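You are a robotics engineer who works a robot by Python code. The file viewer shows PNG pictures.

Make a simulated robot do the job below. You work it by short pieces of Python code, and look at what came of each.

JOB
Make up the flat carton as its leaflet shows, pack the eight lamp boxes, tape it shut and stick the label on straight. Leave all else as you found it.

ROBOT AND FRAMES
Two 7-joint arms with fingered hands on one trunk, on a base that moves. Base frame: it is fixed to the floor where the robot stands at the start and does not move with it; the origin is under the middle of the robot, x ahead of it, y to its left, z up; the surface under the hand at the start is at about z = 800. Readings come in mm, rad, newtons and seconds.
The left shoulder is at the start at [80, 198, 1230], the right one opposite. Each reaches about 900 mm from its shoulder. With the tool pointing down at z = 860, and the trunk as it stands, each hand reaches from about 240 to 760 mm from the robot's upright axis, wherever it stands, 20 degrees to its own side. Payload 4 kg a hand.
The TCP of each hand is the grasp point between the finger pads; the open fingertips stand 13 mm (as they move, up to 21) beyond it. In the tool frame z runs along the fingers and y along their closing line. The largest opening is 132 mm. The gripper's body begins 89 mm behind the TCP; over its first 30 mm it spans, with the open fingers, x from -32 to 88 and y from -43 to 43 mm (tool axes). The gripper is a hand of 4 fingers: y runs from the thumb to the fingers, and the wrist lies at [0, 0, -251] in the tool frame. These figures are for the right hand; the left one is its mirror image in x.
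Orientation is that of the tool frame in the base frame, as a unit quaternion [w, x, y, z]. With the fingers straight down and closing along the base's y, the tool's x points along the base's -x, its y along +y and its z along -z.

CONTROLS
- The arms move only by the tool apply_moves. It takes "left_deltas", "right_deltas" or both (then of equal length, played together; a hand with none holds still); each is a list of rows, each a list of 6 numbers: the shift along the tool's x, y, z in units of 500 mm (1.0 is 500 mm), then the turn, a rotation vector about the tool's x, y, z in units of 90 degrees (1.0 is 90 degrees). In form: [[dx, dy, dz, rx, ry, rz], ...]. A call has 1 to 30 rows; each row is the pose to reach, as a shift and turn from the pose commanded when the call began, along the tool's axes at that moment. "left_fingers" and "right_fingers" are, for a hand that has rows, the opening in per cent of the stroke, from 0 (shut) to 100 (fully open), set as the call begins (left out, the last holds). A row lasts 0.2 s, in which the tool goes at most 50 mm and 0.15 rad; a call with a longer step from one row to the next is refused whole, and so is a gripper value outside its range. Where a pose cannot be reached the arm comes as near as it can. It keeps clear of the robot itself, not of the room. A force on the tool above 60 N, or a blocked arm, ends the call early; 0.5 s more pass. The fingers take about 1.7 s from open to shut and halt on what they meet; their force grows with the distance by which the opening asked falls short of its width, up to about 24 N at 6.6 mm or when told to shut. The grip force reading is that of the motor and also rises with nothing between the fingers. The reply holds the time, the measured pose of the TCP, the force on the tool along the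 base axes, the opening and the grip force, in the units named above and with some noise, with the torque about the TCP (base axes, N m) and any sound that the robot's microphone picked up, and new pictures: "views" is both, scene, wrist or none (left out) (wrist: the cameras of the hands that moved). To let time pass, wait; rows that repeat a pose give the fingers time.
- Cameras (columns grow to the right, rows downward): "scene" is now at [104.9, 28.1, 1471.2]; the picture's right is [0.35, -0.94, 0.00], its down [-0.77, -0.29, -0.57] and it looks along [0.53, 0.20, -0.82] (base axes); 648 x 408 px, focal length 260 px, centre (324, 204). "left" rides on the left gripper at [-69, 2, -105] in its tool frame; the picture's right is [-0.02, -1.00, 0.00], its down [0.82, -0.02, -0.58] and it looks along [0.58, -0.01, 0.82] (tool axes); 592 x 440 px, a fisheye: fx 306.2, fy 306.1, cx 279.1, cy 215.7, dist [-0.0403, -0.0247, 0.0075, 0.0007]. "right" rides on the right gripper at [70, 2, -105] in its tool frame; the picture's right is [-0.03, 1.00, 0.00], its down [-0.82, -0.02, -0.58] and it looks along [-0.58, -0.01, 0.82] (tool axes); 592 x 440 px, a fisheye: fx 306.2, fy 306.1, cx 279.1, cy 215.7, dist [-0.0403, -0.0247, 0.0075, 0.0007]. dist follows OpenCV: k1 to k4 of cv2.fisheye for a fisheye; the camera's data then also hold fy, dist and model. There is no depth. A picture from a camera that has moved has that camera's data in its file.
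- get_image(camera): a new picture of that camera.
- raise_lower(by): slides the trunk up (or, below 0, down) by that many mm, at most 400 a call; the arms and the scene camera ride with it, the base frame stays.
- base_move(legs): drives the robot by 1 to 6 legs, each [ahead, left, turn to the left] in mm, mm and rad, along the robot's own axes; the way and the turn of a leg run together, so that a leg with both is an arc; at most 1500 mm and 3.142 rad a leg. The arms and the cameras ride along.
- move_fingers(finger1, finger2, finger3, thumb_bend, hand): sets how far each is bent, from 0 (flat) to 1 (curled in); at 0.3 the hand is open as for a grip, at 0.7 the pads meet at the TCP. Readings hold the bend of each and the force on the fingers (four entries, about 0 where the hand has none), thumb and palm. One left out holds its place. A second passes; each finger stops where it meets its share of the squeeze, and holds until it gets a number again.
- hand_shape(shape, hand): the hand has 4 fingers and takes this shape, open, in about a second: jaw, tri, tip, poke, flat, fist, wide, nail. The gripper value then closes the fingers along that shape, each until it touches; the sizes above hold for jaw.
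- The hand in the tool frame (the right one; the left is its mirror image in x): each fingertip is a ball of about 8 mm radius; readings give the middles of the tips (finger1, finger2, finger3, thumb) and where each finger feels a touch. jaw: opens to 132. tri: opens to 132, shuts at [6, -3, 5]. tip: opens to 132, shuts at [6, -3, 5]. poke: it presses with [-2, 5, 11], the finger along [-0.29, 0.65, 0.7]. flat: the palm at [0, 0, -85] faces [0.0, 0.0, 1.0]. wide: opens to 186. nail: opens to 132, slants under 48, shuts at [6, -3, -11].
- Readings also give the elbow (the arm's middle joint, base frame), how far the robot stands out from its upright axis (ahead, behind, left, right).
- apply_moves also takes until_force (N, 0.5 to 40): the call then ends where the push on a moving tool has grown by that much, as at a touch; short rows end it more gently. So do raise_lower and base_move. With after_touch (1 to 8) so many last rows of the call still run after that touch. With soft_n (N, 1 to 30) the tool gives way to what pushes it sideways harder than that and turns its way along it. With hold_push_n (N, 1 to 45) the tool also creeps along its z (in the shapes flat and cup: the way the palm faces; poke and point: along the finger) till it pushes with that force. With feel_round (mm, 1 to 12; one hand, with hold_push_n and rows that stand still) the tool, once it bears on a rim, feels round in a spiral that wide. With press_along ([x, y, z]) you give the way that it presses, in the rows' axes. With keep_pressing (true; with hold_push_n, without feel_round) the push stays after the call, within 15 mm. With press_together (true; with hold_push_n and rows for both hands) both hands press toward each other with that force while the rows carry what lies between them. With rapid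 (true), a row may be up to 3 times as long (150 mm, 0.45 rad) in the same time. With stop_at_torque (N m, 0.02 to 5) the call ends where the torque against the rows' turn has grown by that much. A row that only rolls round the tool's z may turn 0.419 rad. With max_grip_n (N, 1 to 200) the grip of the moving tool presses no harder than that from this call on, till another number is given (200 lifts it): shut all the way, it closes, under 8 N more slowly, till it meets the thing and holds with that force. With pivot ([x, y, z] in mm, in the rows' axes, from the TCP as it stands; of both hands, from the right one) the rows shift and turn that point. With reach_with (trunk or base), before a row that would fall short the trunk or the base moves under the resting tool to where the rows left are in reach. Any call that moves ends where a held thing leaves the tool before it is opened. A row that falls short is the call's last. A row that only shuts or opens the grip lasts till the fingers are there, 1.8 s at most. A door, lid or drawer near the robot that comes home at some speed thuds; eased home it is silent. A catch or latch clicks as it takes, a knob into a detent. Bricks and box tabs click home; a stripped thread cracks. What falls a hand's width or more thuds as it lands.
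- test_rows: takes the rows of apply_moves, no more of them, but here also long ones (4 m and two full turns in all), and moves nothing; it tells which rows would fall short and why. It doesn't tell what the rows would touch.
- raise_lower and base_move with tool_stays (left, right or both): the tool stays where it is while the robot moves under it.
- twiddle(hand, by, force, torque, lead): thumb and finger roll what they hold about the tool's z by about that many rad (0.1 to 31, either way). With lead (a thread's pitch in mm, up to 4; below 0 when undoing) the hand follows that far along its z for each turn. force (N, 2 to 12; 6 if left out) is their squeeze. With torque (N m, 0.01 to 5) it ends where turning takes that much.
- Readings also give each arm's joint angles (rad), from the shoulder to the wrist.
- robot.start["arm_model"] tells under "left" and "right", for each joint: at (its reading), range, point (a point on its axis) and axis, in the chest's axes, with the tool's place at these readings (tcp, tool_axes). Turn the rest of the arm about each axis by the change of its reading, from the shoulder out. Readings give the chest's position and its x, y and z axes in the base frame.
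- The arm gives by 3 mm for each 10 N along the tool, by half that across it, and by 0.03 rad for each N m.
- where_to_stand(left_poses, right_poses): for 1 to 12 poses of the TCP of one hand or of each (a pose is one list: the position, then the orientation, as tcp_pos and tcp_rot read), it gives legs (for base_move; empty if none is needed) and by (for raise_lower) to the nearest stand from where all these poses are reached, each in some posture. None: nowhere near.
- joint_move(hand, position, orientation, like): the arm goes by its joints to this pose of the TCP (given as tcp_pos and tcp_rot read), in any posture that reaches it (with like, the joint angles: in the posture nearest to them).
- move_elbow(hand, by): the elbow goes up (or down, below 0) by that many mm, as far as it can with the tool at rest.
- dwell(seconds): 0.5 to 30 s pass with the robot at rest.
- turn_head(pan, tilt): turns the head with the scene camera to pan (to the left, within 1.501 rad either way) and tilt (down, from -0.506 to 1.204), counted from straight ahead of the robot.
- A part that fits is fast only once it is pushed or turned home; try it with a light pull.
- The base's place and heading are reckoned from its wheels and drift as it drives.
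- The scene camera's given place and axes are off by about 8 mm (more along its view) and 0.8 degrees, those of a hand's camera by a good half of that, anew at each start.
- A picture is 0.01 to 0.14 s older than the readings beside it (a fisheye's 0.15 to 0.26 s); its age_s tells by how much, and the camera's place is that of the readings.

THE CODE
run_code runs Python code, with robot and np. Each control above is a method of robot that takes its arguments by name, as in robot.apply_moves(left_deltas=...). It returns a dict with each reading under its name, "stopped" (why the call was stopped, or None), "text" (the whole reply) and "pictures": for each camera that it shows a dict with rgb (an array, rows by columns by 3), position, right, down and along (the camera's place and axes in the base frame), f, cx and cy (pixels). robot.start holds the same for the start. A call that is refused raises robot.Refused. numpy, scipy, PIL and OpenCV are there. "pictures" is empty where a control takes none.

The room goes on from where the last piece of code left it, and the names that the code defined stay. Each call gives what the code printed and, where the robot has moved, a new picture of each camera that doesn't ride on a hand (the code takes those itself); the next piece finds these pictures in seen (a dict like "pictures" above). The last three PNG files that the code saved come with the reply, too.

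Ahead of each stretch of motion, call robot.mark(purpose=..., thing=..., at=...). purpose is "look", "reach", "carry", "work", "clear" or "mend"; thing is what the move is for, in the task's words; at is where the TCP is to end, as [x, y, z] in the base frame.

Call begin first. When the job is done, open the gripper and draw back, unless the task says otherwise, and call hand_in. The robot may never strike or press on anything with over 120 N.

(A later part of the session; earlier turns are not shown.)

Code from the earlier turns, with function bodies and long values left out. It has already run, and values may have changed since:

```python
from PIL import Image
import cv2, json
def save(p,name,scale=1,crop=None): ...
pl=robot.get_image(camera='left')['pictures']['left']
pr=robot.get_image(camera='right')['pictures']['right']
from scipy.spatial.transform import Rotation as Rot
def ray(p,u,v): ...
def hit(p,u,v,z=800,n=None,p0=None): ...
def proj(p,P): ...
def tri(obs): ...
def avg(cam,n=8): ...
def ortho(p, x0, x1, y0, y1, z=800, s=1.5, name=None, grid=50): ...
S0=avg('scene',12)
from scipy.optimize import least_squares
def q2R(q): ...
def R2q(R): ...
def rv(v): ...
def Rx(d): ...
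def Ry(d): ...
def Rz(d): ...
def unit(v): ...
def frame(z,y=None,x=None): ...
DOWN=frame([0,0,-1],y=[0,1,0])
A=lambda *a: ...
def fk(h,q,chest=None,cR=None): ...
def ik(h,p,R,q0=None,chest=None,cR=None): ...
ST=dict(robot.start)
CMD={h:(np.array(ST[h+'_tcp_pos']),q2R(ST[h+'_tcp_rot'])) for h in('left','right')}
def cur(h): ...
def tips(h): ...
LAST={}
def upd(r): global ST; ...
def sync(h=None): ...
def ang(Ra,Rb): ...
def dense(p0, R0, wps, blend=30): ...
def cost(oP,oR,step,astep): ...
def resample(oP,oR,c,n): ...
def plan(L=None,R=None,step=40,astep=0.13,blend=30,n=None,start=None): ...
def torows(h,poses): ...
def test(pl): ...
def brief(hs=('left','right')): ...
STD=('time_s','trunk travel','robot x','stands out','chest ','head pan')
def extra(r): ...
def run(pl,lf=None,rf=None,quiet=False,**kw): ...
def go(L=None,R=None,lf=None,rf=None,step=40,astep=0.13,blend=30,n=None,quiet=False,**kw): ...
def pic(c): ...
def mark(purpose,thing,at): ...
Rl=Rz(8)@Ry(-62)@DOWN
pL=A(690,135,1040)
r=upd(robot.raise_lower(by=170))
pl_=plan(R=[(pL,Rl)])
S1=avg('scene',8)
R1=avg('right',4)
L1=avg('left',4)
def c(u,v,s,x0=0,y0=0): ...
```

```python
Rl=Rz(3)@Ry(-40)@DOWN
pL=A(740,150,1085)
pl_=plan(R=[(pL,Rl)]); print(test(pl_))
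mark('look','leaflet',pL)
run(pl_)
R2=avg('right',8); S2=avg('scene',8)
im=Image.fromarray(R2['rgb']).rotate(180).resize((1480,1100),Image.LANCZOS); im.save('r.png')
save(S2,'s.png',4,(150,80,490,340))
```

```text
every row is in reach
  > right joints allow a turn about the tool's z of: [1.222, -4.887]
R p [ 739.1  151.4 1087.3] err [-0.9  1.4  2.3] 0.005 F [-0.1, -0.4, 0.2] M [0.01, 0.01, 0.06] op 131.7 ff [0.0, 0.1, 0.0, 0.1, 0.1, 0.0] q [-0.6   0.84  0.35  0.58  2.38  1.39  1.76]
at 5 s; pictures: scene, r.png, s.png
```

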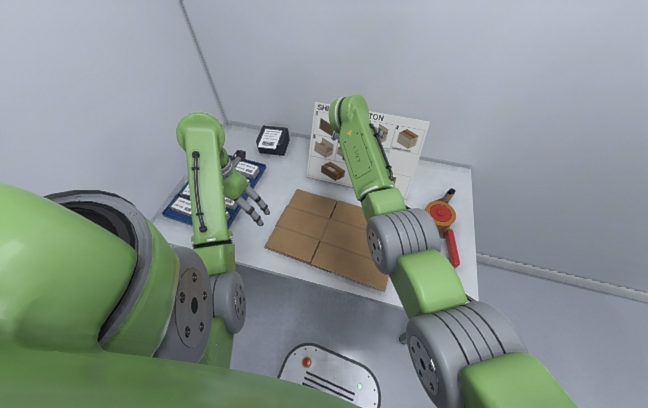

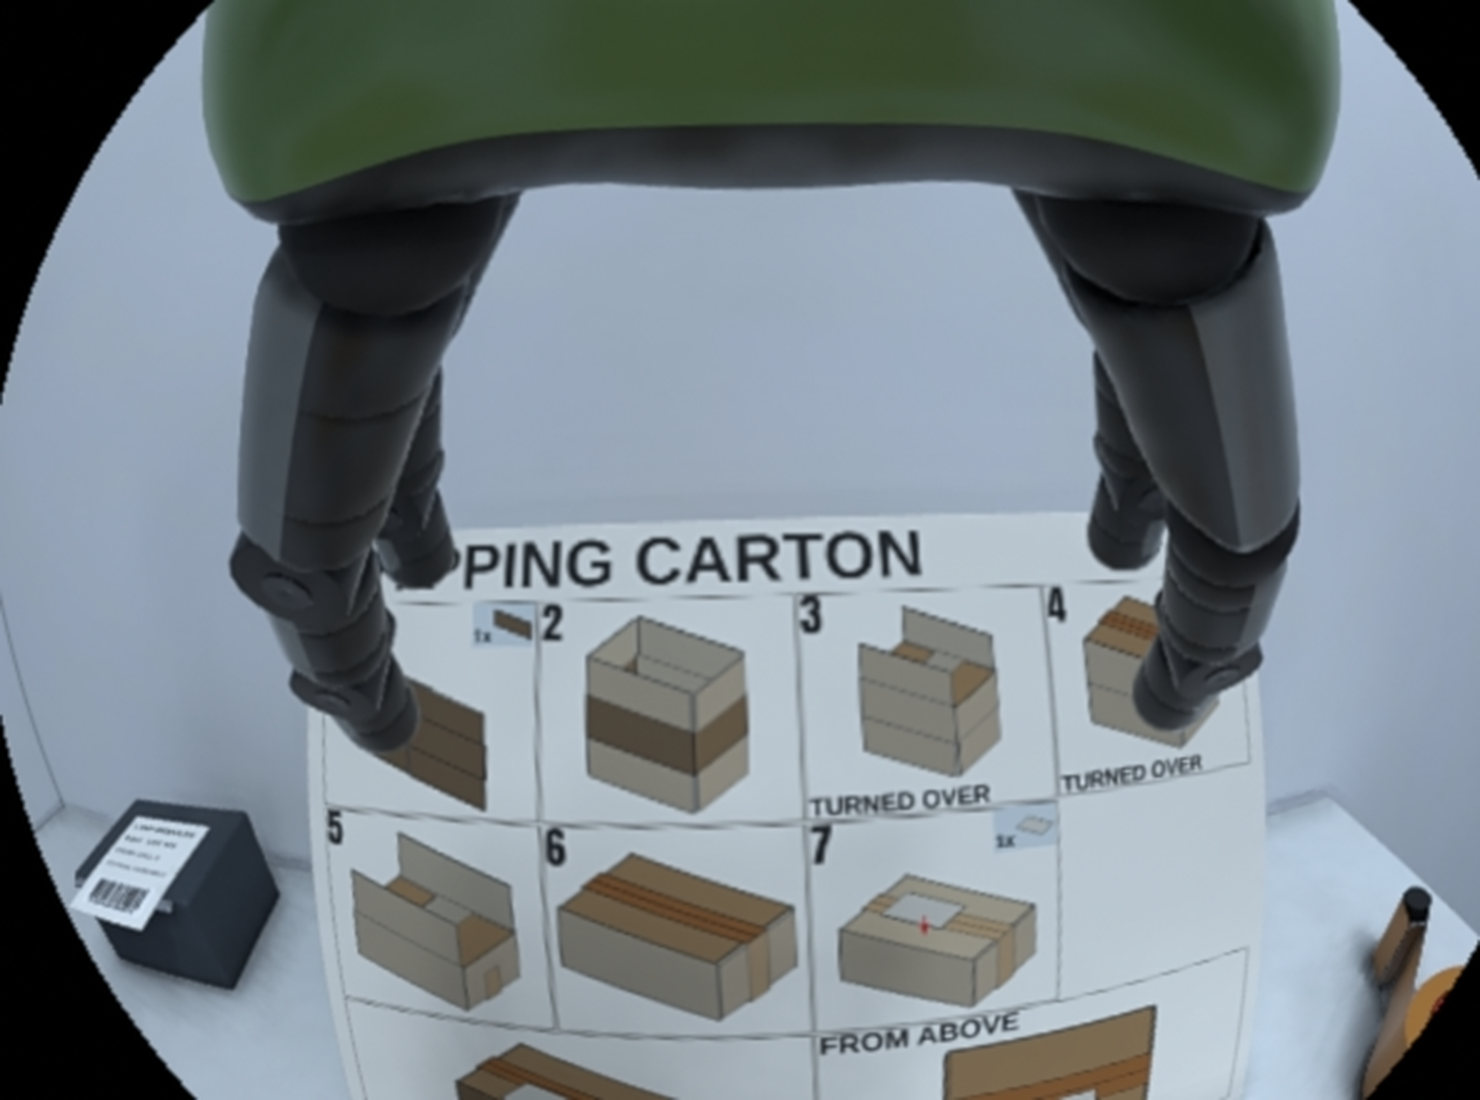

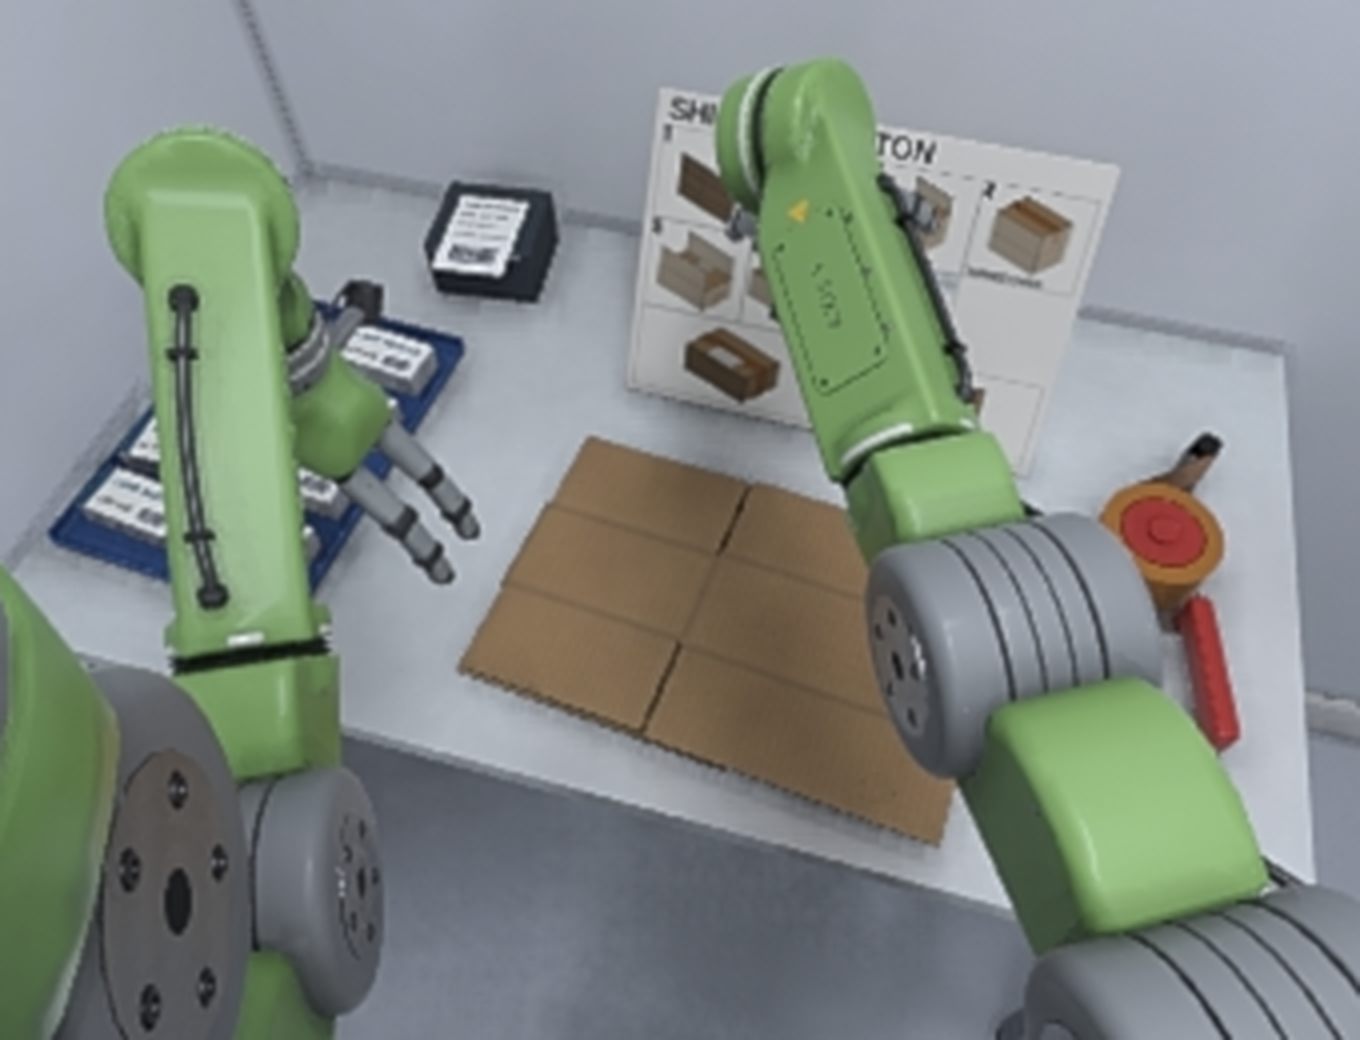

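```python
def view(p,target,fov=30,size=800,up=(0,0,1)):
    # virtual pinhole view of picture p towards a 3D point
    a=unit(np.asarray(target)-p['position']); r=unit(np.cross(a,up)); d=np.cross(a,r)
    f=size/2/np.tan(np.radians(fov/2))
    u,v=np.meshgrid(np.arange(size)-size/2+.5,np.arange(size)-size/2+.5)
    P=p['position']+(u[...,None]/f*r+v[...,None]/f*d+a)*100
    uv=proj(p,P).astype(np.float32)
    return dict(rgb=cv2.remap(p['rgb'],uv[...,0],uv[...,1],cv2.INTER_CUBIC),position=p['position'],right=r,down=d,along=a,f=f,cx=size/2-.5,cy=size/2-.5)
def side(ims,name):
    ims=[i['rgb'] if isinstance(i,dict) else i for i in ims]
    H=max(i.shape[0] for i in ims)
    Image.fromarray(np.hstack([np.pad(i,((0,H-i.shape[0]),(0,0),(0,0))) for i in ims])).save(name)
G=A(720,-200,840)
side([view(S0,G,26,750),view(R1,G,40,750)],'a.png')
side([view(R2,A(820,-200,840),30,750),view(R2,A(850,560,860),30,750)],'b.png')
side([view(R1,A(790,40,840),22,750),view(R2,A(830,170,920),50,750)],'c.png')
```

```text
at 5 s; pictures: a.png, b.png, c.png
```

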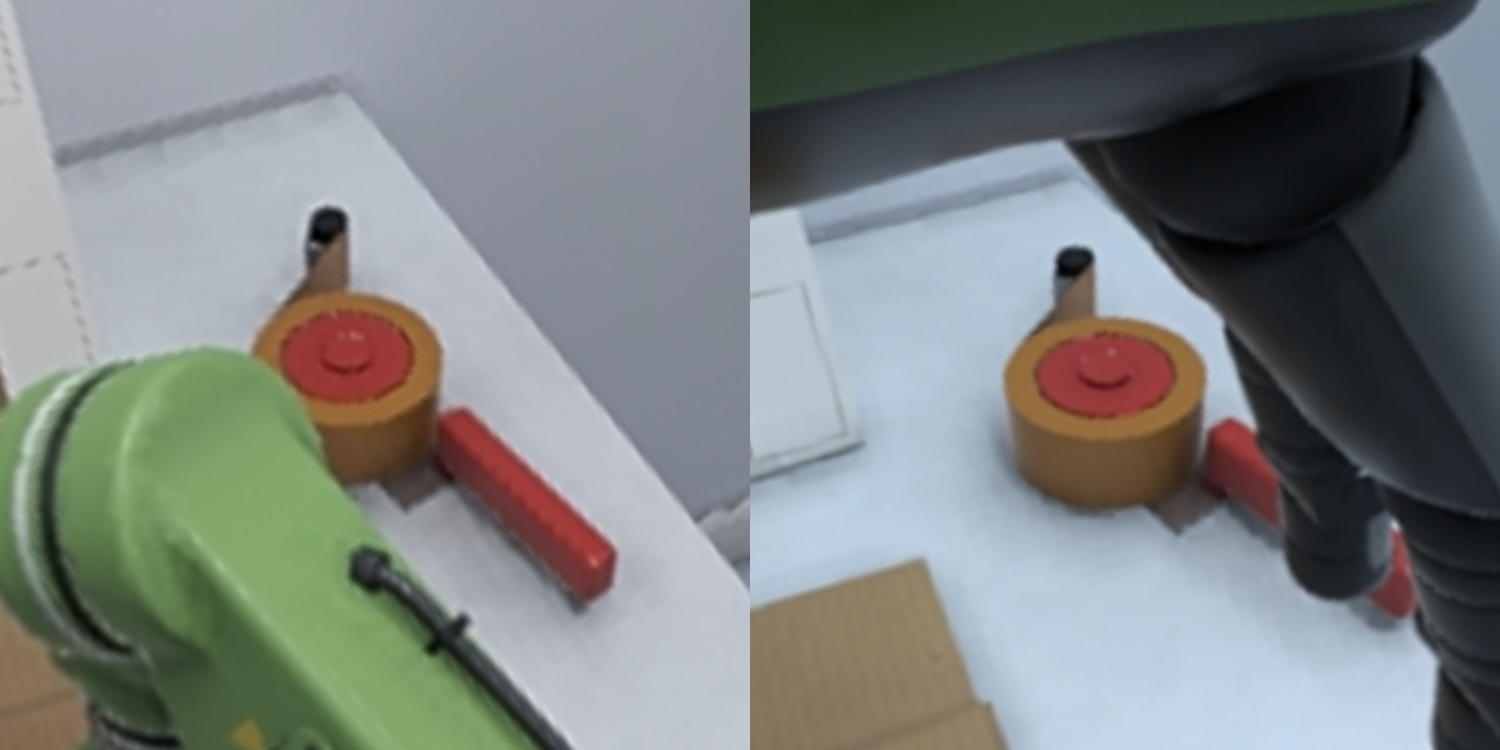

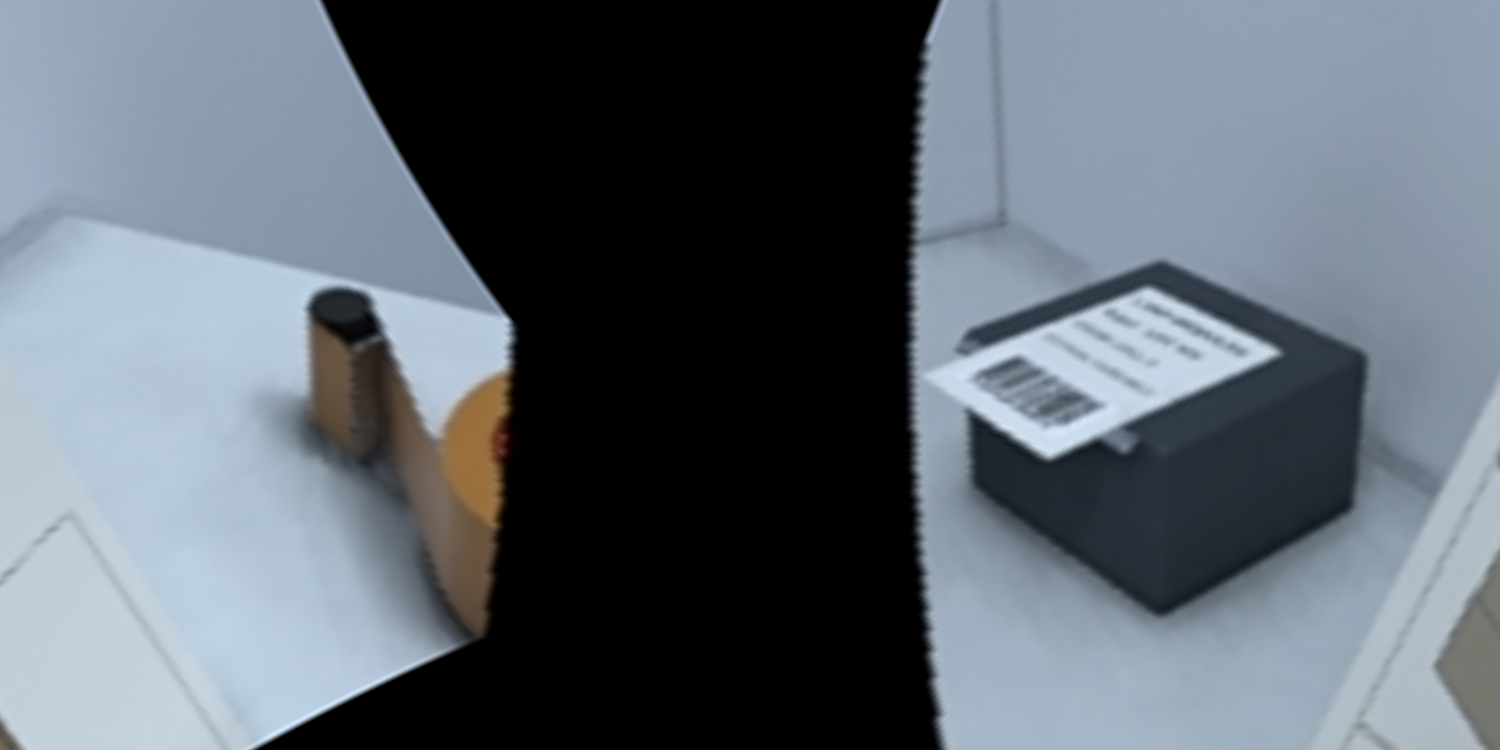

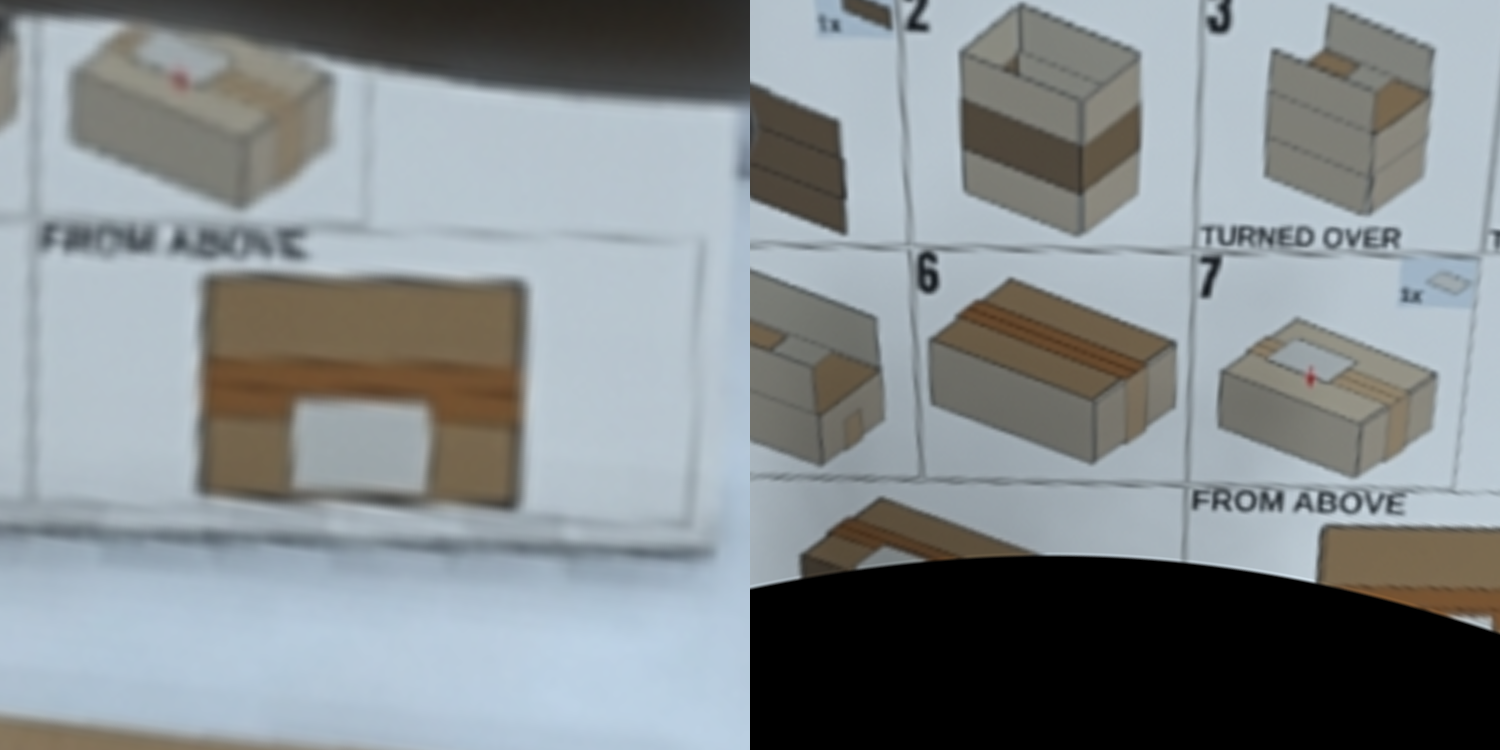

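```python
side([view(pr,A(405,140,803),20,750),view(pr,A(405,-50,803),20,750)],'a.png')
side([view(pl,A(405,350,803),20,750),view(pl,A(405,190,803),20,750)],'b.png')
side([view(pr,A(500,-65,803),20,750),view(pl,A(470,362,803),20,750)],'c.png')
```

```text
at 5 s; pictures: a.png, b.png, c.png
```

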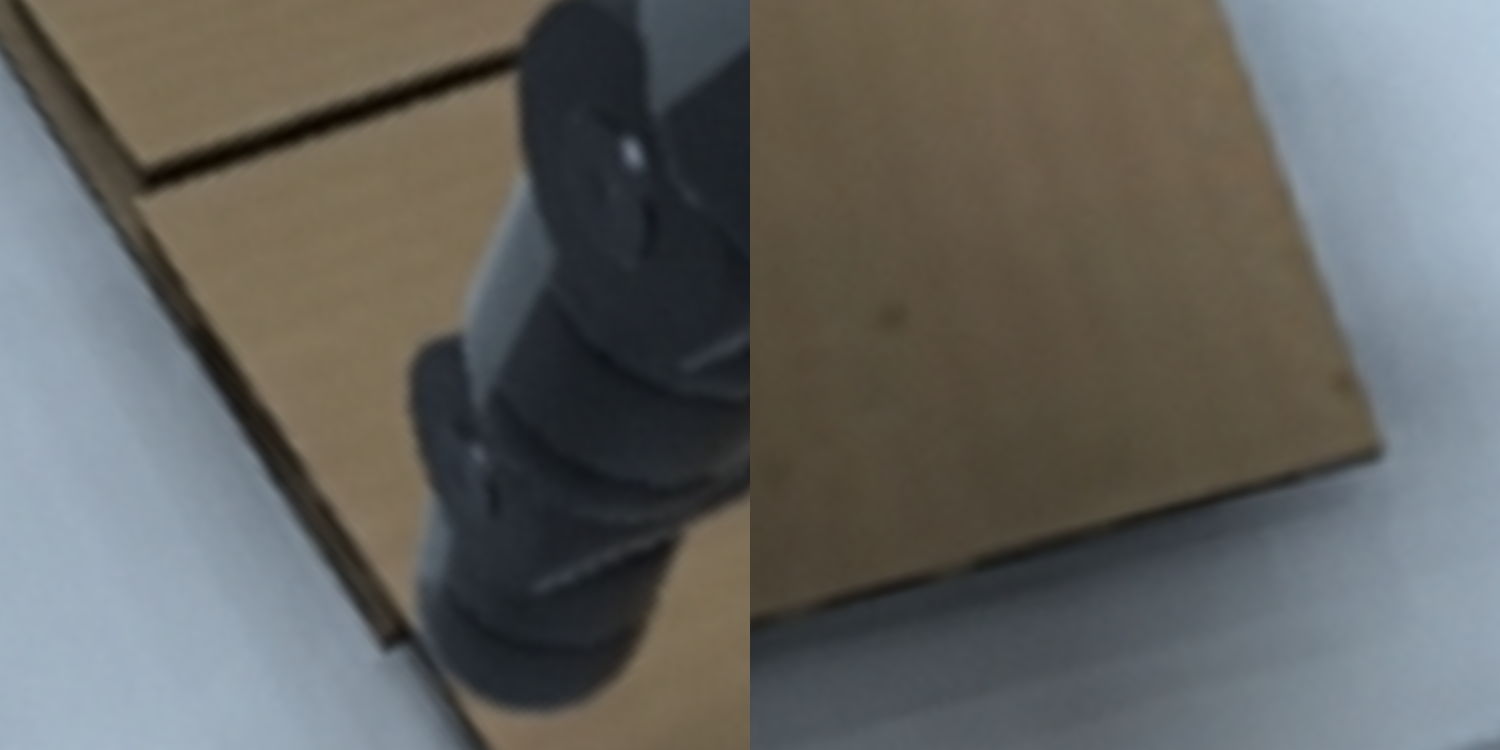

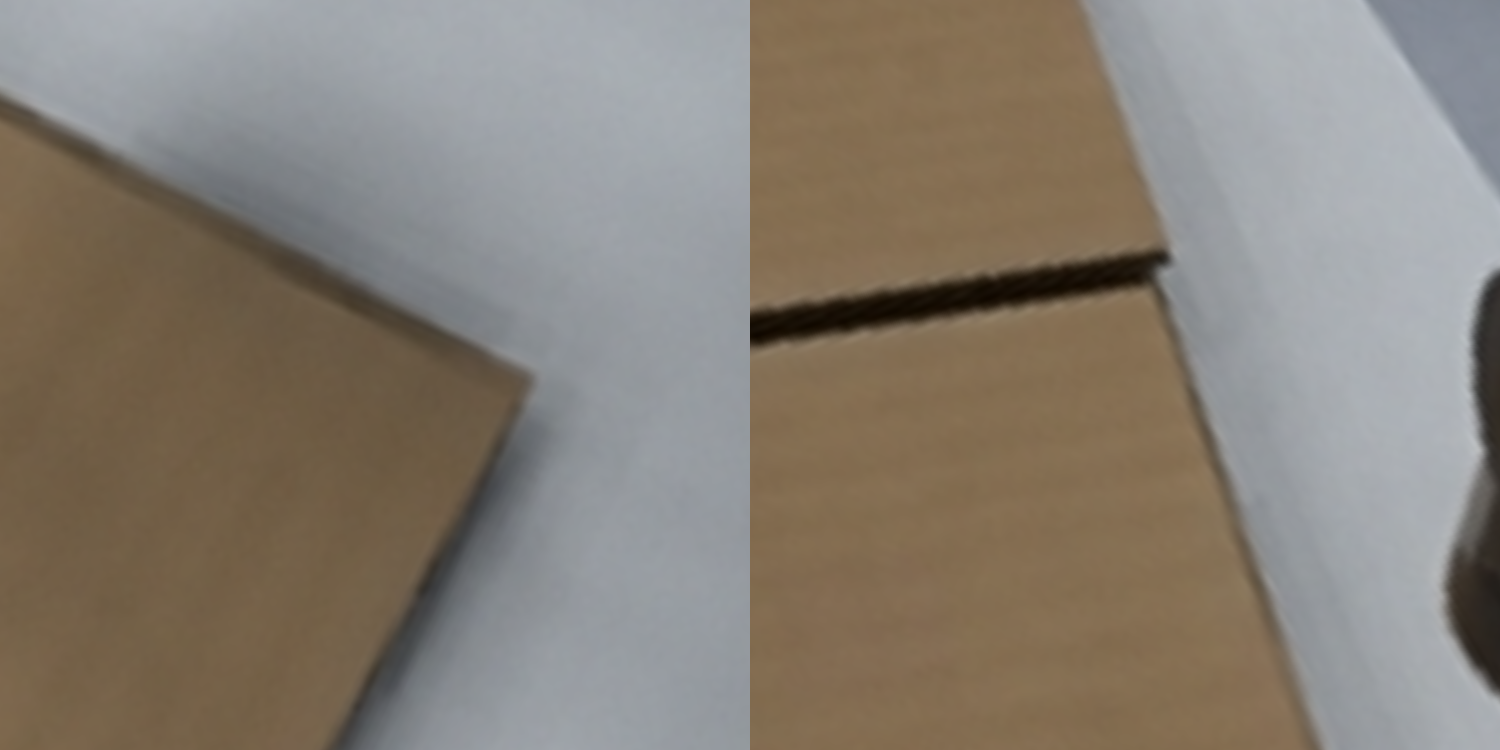

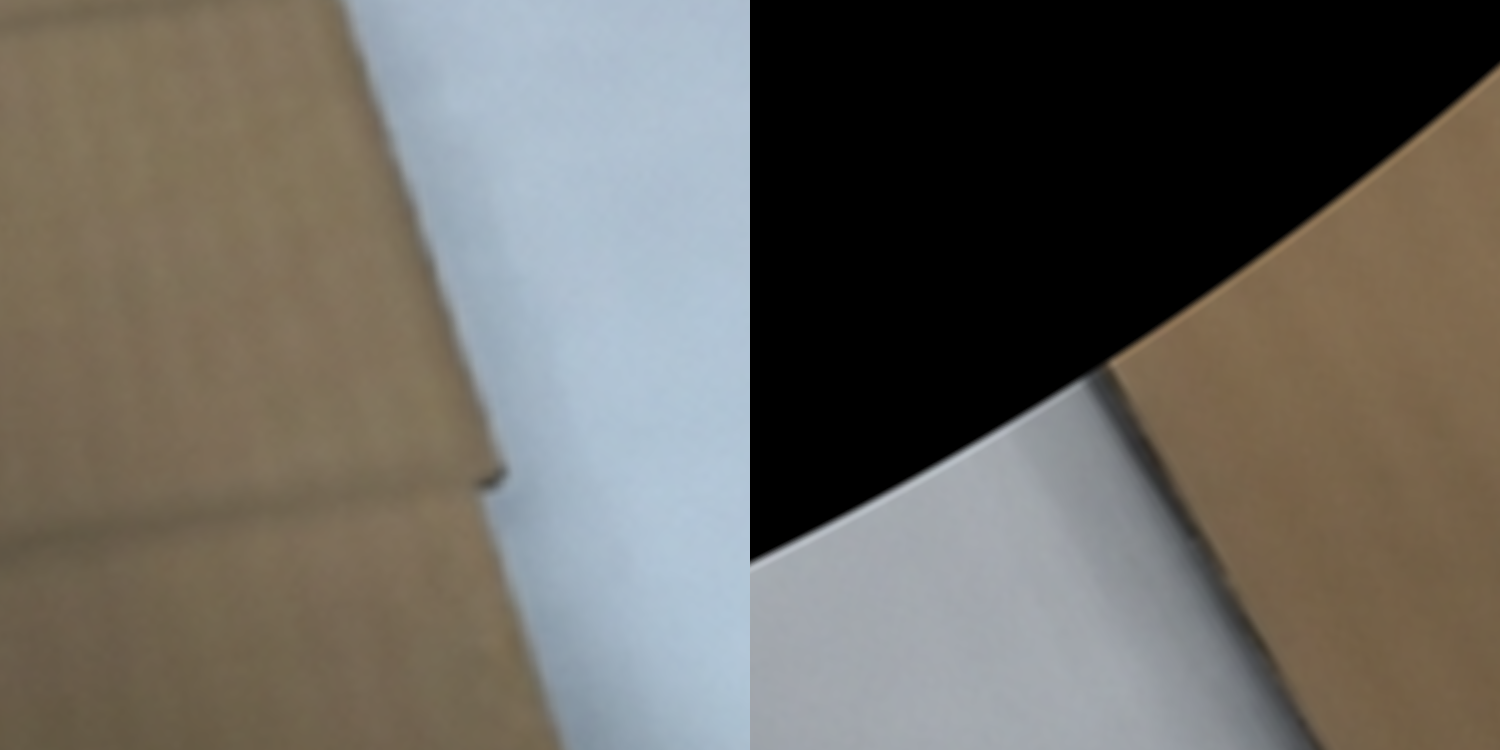

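```python
def crops(p,pts,half=20,s=8,name=None,marks=None,cols=4):
    tiles=[]
    for i,(u,v) in enumerate(pts):
        u0=int(round(u))-half; v0=int(round(v))-half
        im=np.array(Image.fromarray(p['rgb']).crop((u0,v0,u0+2*half,v0+2*half)).resize((2*half*s,2*half*s),Image.BICUBIC))
        lo,hi=np.percentile(im,1),np.percentile(im,99); im=np.clip((im-lo)/(hi-lo+1)*255,0,255).astype(np.uint8).copy()
        if marks is not None:
            for m in marks[i]:
                cv2.circle(im,(int((m[0]-u0+.5)*s),int((m[1]-v0+.5)*s)),int(m[2]*s) if len(m)>2 else 2,(255,0,0),1)
        else: cv2.drawMarker(im,(int((u-u0+.5)*s),int((v-v0+.5)*s)),(255,0,0),cv2.MARKER_CROSS,14,1)
        cv2.putText(im,'%d:%.1f,%.1f'%(i,u,v),(2,12),0,0.45,(255,255,0),1)
        tiles.append(im)
    while len(tiles)%cols: tiles.append(np.zeros_like(tiles[0]))
    out=np.vstack([np.hstack(tiles[i:i+cols]) for i in range(0,len(tiles),cols)])
    if name: Image.fromarray(out).save(name)
    return out
def tipmarks(p,T):
    uv=proj(p,T); return uv,[[(a,b,8/np.linalg.norm(t-p['position'])*p['f'])] for (a,b),t in zip(uv,T)]
def nomtips(h):
    p,R=cur(h); t=np.array([[18,74,5],[-18,74,5],[-18,-74,5],[18,-74,5.]]); 
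    if h=='left': t[:,0]*=-1
    return t@R.T+p
L2=avg('left',6)
uv,m=tipmarks(R2,nomtips('right')); a=crops(R2,uv,24,7,marks=m); print(uv)
uv,m=tipmarks(L2,nomtips('left')); b=crops(L2,uv,24,7,marks=m); print(uv)
uv,m=tipmarks(S2,nomtips('left')); cc=crops(S2,uv,12,14,marks=m); print(uv)
Image.fromarray(np.vstack([a,b,cc])).save('a.png')
for h,p in(('right',R2),('left',L2)):
    P,R=cur(h); print(R.T@(p['position']-P),R.T@p['right'],R.T@p['along'])
```

```text
[[447.2557724  165.59626812]
 [429.56615413 230.5989415 ]
 [133.48507398 236.51532816]
 [112.59156406 173.12952344]]
[[111.09844781 167.90466097]
 [128.73695506 231.59974243]
 [421.01221866 237.20985347]
 [441.3435979  174.56676642]]
[[217.26404327 198.7091303 ]
 [209.57543481 208.99523777]
 [258.93069217 225.98792416]
 [265.5603983  214.78337353]]
[  69.30847564    1.58911168 -103.35530915] [-0.02602911  0.9996635   0.00110801] [-0.57593383 -0.01584164  0.81737988]
[ -71.10950617    0.25166734 -104.75783883] [-2.42987072e-02 -9.99754248e-01 -5.52955541e-04] [ 0.57650884 -0.01448643  0.8169224 ]
at 5 s; pictures: a.png
```

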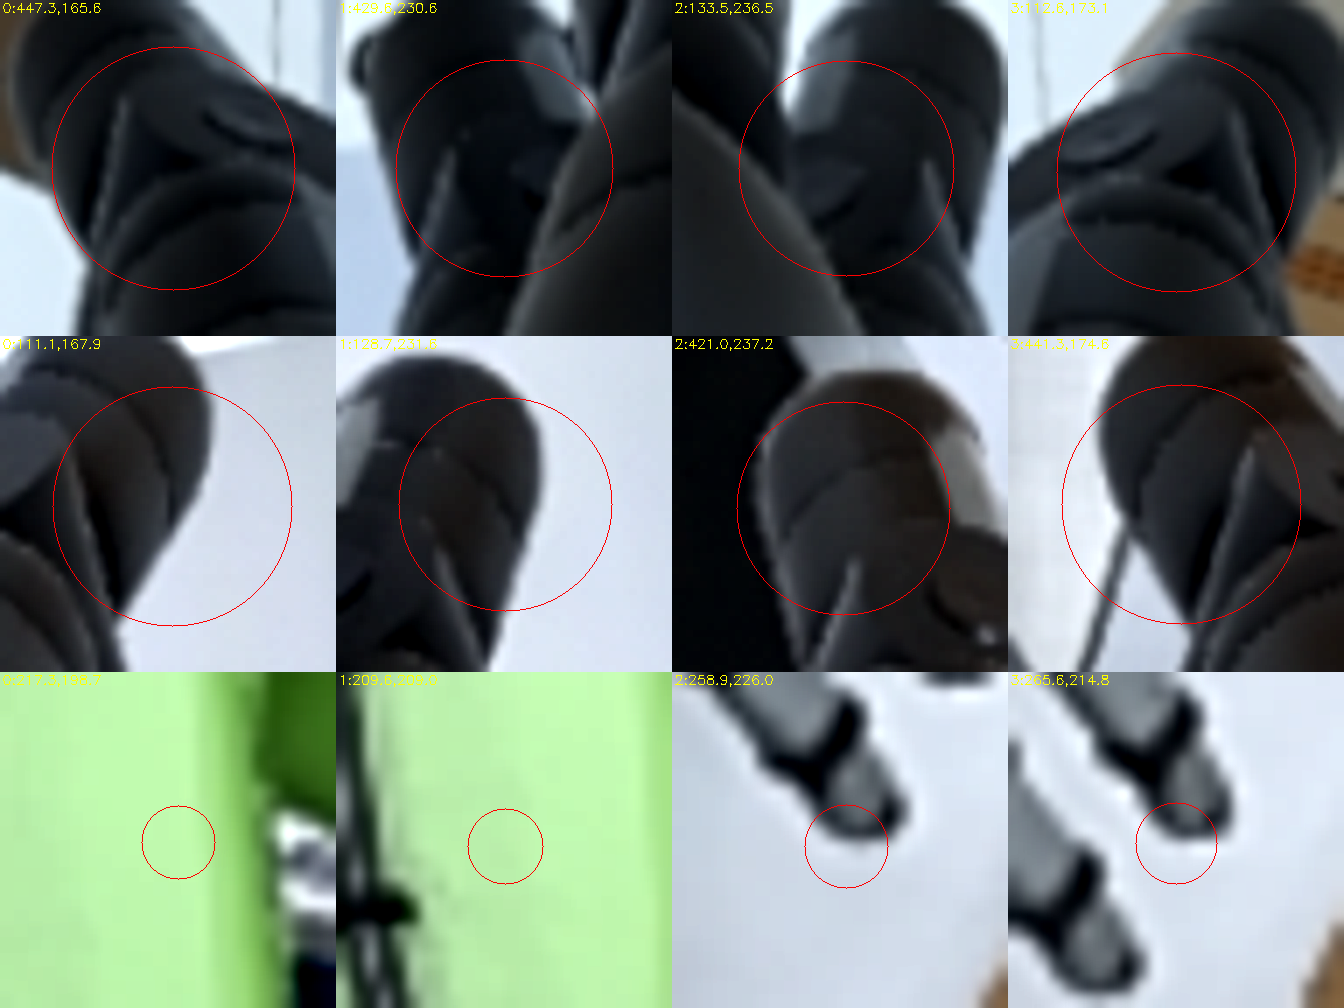

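```python
tR=[(439.5,154.0,15.3),(424.6,219.3,14.5),(141.2,225.7,14.5),(122.3,162.1,15.3)]
tL=[(101.5,156,15.3),(119,225,14.5),(424,231.5,14.5),(445.5,163,15.3)]
a=crops(R1,[t[:2] for t in tR],24,7,marks=[[t] for t in tR]); b=crops(L2,[t[:2] for t in tL],24,7,marks=[[t] for t in tL])
Image.fromarray(np.vstack([a,b])).save('a.png')
OBS={ 'nr':[('R1',*c(485,174,2)),('pr',*c(429,270,2)),('S1',*c(937,844,4,150,80)),('L1',*c(1089,248,2))],
 'nl':[('R1',*c(1037,225,2)),('S1',*c(461,665,4,150,80)),('L1',*c(577,137,2)),('pl',*c(588,209,2))],
 'fr':[('R1',*c(513,520,2)),('pr',*c(499,698,2))],
 'slotn':[('R1',*c(877,197,2)),('pr',*c(1031,303,2)),('L1',*c(859,173,2)),('pl',*c(1023,276,2)),('S1',*c(644,733,4,150,80)),('S0',*c(596,627,3,110,30))],
 'slotc':[('L1',*c(871,46,2)),('pl',*c(1054,80,2)),('S1',*c(678,645,4,150,80)),('S0',*c(626,559,3,110,30))],
 'tab':[('R1',*c(131,232,2)),('S1',*c(1318,988,4,150,80)),('S0',*c(1208,852,3,110,30))],
 'fl':[('S1',*c(589,437,4,150,80)),('S0',*c(550,391,3,110,30))],
}
IM=dict(R1=R1,pr=pr,S1=S1,S0=S0,L1=L1,pl=pl,R2=R2)
tiles=[]
for k,o in OBS.items():
    for nm,u,v in o:
        t=crops(IM[nm],[(u,v)],10,11,cols=1); cv2.putText(t,k+' '+nm,(2,210),0,0.5,(0,255,255),1); tiles.append(t)
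while len(tiles)%7: tiles.append(np.zeros_like(tiles[0]))
Image.fromarray(np.vstack([np.hstack(tiles[i:i+7]) for i in range(0,len(tiles),7)])).save('b.png')
```

```text
at 5 s; pictures: a.png, b.png
```

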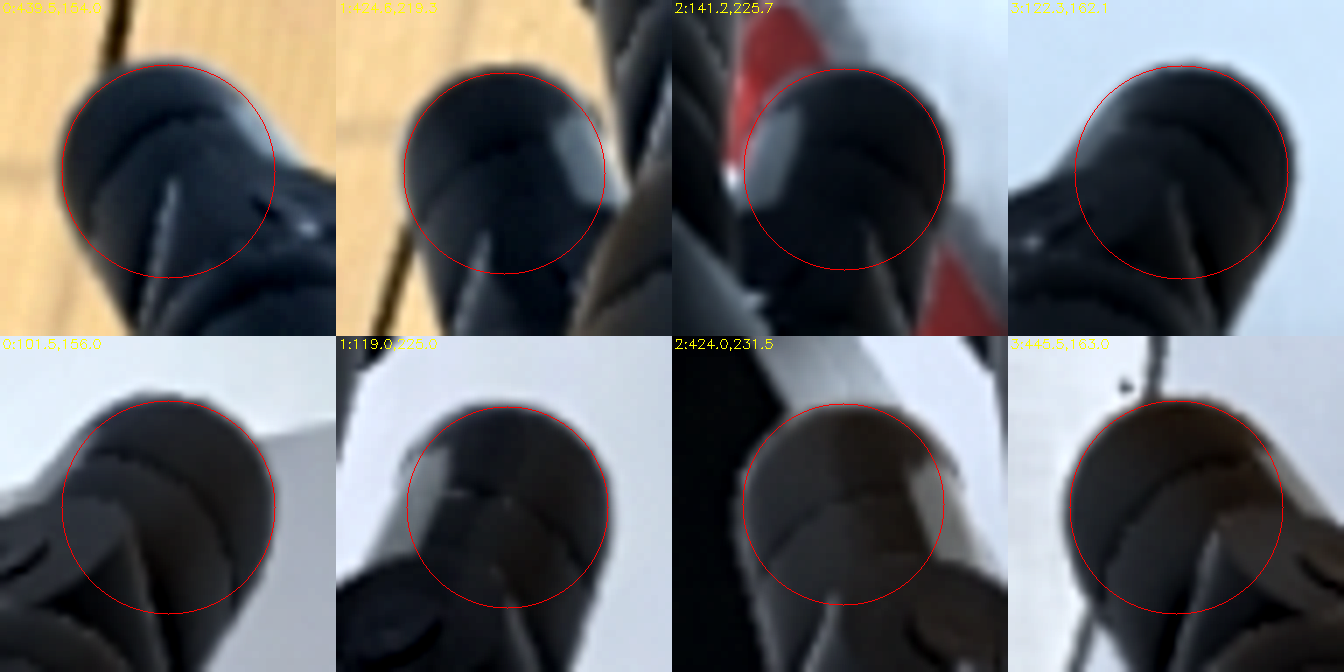

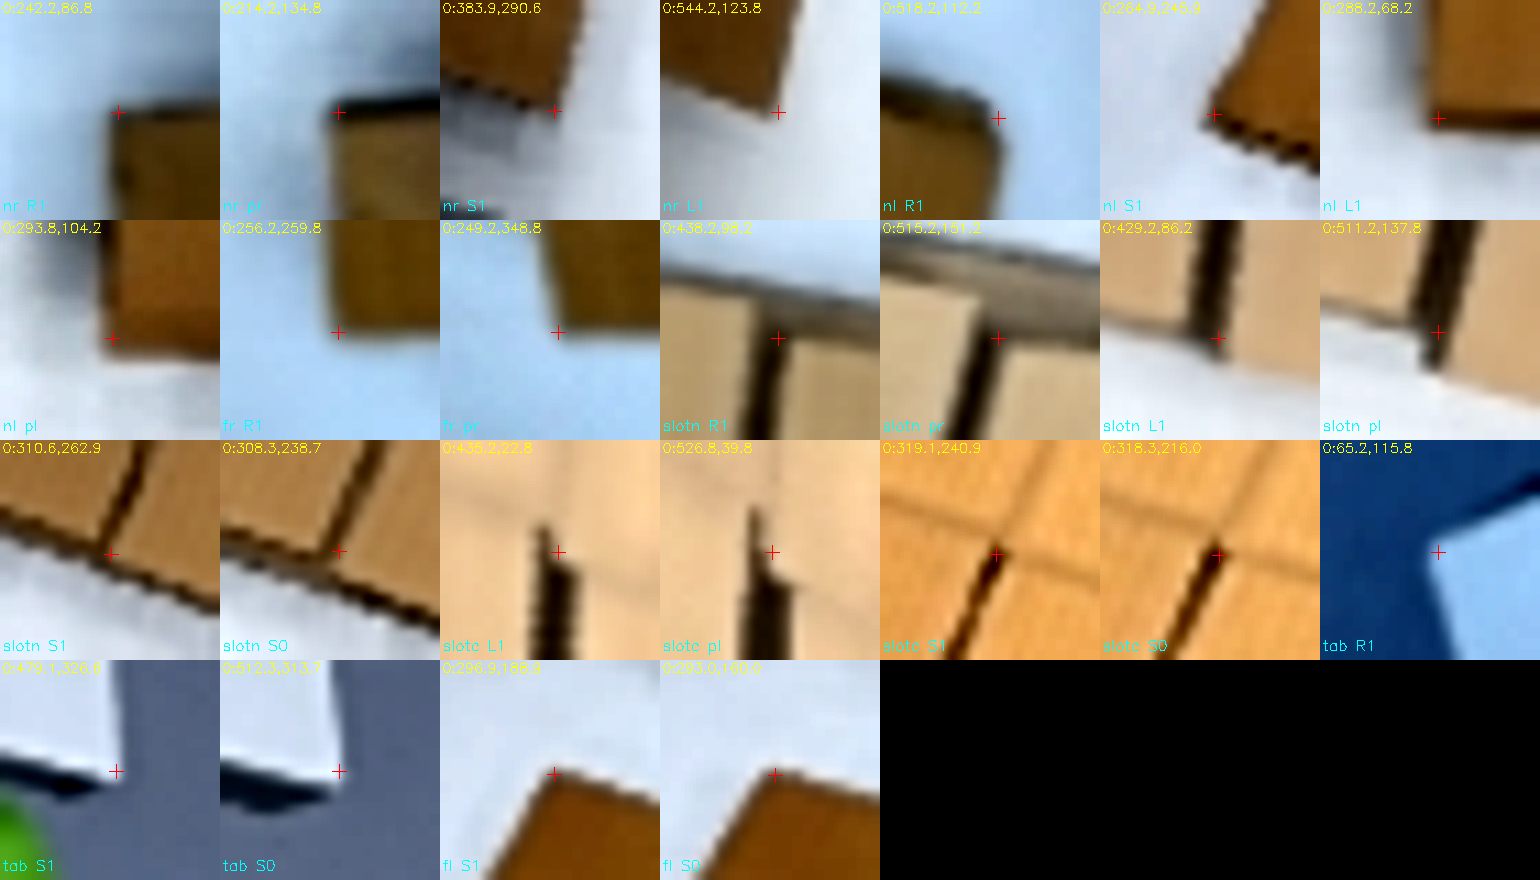

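```python
def adj(k,nm,du,dv):
    OBS[k]=[(n,u+(du/11 if n==nm else 0),v+(dv/11 if n==nm else 0)) for n,u,v in OBS[k]]
adj('nr','R1',-10,-2);adj('nr','pr',-12,0);adj('nr','S1',3,8);adj('nr','L1',-2,12)
adj('nl','R1',-2,-12);adj('nl','S1',-14,10);adj('nl','L1',-14,10);adj('nl','pl',-10,20)
adj('fr','R1',-8,10);adj('fr','pr',0,12)
adj('slotn','R1',8,-2);adj('slotn','pr',4,-2);adj('slotn','L1',-32,-6);adj('slotn','pl',-30,-16);adj('slotn','S1',-18,-10);adj('slotn','S0',-22,0)
adj('slotc','L1',-6,8);adj('slotc','pl',-4,20);adj('slotc','S1',2,-2);adj('slotc','S0',-2,-6)
adj('tab','R1',-13,-6);adj('tab','S1',8,16);adj('tab','S0',4,20);adj('fl','S1',0,-8);adj('fl','S0',-3,-10)
OBS['ltl']=[('S0',*c(611,77,3,110,30)),('S1',*c(661,89,4,150,80))]
OBS['lbl']=[('S0',*c(583,352,3,110,30)),('S1',*c(627,388,4,150,80))]
def fix(p,e):
    q=dict(p); B=np.column_stack([p['right'],p['down'],p['along']]); U,_,Vt=np.linalg.svd(B); B=U@Vt
    B2=B@rv(e[3:]); q['position']=np.asarray(p['position'])+B@e[:3]; q['right'],q['down'],q['along']=B2.T; return q
NOM={}
for h,p,sg in(('right',R2,1),('left',L2,-1)):
    r_=unit([-0.0255,sg*1.0,0.0005]); a_=unit([-sg*0.5763,-0.015,0.817]); r_=unit(r_-a_*(r_@a_))
    NOM[h]=dict({k:v for k,v in p.items() if k!='rgb'},position=A(70 if sg>0 else -69.5,2,-105),right=r_,along=a_,down=np.cross(a_,r_))
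TT=np.array([[18,74,5],[-18,74,5],[-18,-74,5],[18,-74,5.]])
tRo=np.array(tR)[:,:2]+[[-.3,0],[0,-.6],[.6,0],[.6,-.2]]; tLo=np.array(tL)[:,:2]+[[0,-.6],[.3,0],[-.4,0],[-.5,0]]
stips=nomtips('left')[2:]; stobs=np.array([[258.9+14/14,226-42/14],[265.6+18/14,214.8-40/14]])
keys=list(OBS); X0=np.array([tri([(IM[n],u,v) for n,u,v in OBS[k]])[0] for k in keys])
camof=lambda n:{'R':0,'L':1,'S':2}[n[0].upper() if n[0]!='p' else n[1].upper()]
def res(x):
    E=x[:18].reshape(3,6); X=x[18:-1].reshape(-1,3); zt=x[-1]; r=[]
    for k,P in zip(keys,X):
        for n,u,v in OBS[k]: r+=list((proj(fix(IM[n],E[camof(n)]),P)-[u,v])/(0.6 if n[0]=='S' else 1.0))
        if k in('nr','nl','fr','fl'): r.append((P[2]-zt-6)/2.5)
        if k=='tab': r.append((P[2]-zt)/0.5)
    r+=list((proj(fix(NOM['right'],E[0]),TT)-tRo).ravel()/0.7)
    r+=list((proj(fix(NOM['left'],E[1]),TT*[-1,1,1])-tLo).ravel()/0.7)
    r+=list((proj(fix(S2,E[2]),stips)-stobs).ravel()/0.7)
    for i,(s,a) in enumerate([(3.5,0.006),(3.5,0.006),(7,0.01)]): r+=list(E[i,:3]/s)+list(E[i,3:]/a)
    r.append((zt-800)/8)
    return np.array(r)
s=least_squares(res,np.r_[np.zeros(18),X0.ravel(),800],x_scale='jac')
E=s.x[:18].reshape(3,6); print(E.round(4)); print('table',s.x[-1],'rms',np.sqrt(np.mean(s.fun**2)))
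for k,P in zip(keys,s.x[18:-1].reshape(-1,3)): print(k,P.round(1))
print(s.fun.round(1))
```

```text
[[-1.15980e+00  5.11660e+00 -6.08850e+00 -3.90000e-03 -2.00000e-03
   5.00000e-03]
 [ 3.77930e+00  2.00450e+00  6.22900e+00 -4.50000e-03 -1.80000e-03
  -1.40000e-03]
 [ 2.17010e+00  5.26850e+00 -1.02209e+01 -9.00000e-04 -1.90000e-03
  -6.60000e-03]]
table 802.7467849850809 rms 0.7420116792655717
nr [390.1 -73.9 811.6]
nl [393.4 360.7 805.8]
fr [677.  -76.4 810.4]
slotn [395.6 186.4 813.9]
slotc [481.  184.5 815.3]
tab [ 387.9 -361.6  802.7]
fl [672.4 357.5 808.7]
ltl [ 898.9  361.8 1061.5]
lbl [749.  347.6 802.3]
[-0.6  0.5  0.5 -0.4  0.9  0.2 -0.8 -0.3  1.1  0.5  1.1 -0.  -0.   0.6
  0.9 -0.1 -0.1 -1.2 -0.1  0.8  0.1 -0.9  0.7  0.3  0.3  0.4  0.2  0.1
 -0.  -0.6  0.1  0.6  0.   0.7  0.7  0.3  0.8 -0.3 -0.3 -0.3 -0.2  0.4
 -0.4 -0.8  0.1 -1.3 -0.3  0.6  0.1 -0.1 -0.2  0.2  0.2 -0.2 -0.   0.1
 -0.  -0.1  0.  -0.   0.   0.  -0.   0.7  0.9 -0.1 -1.7 -0.5 -1.5 -0.3
  1.8 -0.8  1.8  0.1 -2.1  0.7 -1.5  0.4  1.3 -0.6 -0.1 -1.2  0.1 -0.3
  1.5 -1.7 -0.6 -0.3  0.8  1.1  0.6  1.8 -0.7 -0.3 -0.2  0.3  0.8 -1.5
 -0.1 -0.2 -0.7  0.3]
at 5 s; pictures: none, as the robot has not moved
```

```python
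EC={'right':E[0].copy(),'left':E[1].copy(),'scene':E[2].copy()}
def cam(cn,n=4):
    p=avg(cn,n); q=fix(p,EC[cn]); q['raw']=p; return q
ZT=802.
RR=Rx(35)@DOWN; RL=Rx(-35)@DOWN
def at(P,R,t): return np.asarray(P,float)-R@np.asarray(t,float)   # TCP so that tool point t is at P
pR=at(A(533,-98,ZT+28),RR,[0,-8,5]); pL=at(A(533,382,ZT+28),RL,[0,8,5])
pl_=plan(L=[(pL+A(-10,10,70),RL),(pL,RL)],R=[(A(560,-80,930),RR),(pR,RR)]); print(test(pl_))
mark('reach','flat carton, its two folded edges',pR)
run(pl_,lf=0,rf=0)
R3=cam('right'); L3=cam('left'); S3=cam('scene')
side([R3,L3],'a.png'); save(S3,'s.png',4,(150,80,490,340))
```

```text
left hand would fall short: row 11 (row 11: the arm is stretched; short by 18.0 mm and 0.0 rad; the last pose is in reach with the trunk moved by -150.0 mm; with reach_with the robot looks for a place from which the rows are in reach)
right hand would fall short: row 7, 8, 9, 10, 11 (row 7: joint 3, 5 at its end (1 is at the shoulder); short by 28.0 mm and 0.087 rad; another posture of the arm reaches the last pose; with reach_with the robot looks for a place from which the rows are in reach)
  > right hand out of reach, approached as far as the arm can: row 7 (row 7: joint 5 at its end (1 is at the shoulder); short by 33.0 mm and 0.087 rad)
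  > left joints allow a turn about the tool's z of: [5.236, -1.222]
  > right joints allow a turn about the tool's z of: [1.745, -4.014]
L p [497.4 386.  935.2] err [-35.6   7.7  96.5] 0.099 F [0.2, 0.0, -0.1] M [0.0, 0.01, 0.01] op 54.4 ff [0.0, 0.0, 0.1, 0.0, 0.0, 0.0] q [ 0.64  0.27  0.88  0.39  1.28 -2.33  1.84]
R p [611.7 -16.1 980.8] err [ 78.7  78.2 142.1] 0.260 F [-0.9, -0.8, 1.0] M [-0.03, 0.0, 0.0] op 58.5 ff [0.0, 0.0, 0.0, 0.1, 0.0, 0.1] q [-0.15  0.38  0.25  1.31  2.87  2.03  1.12]
at 10 s; pictures: scene, a.png, s.png
```

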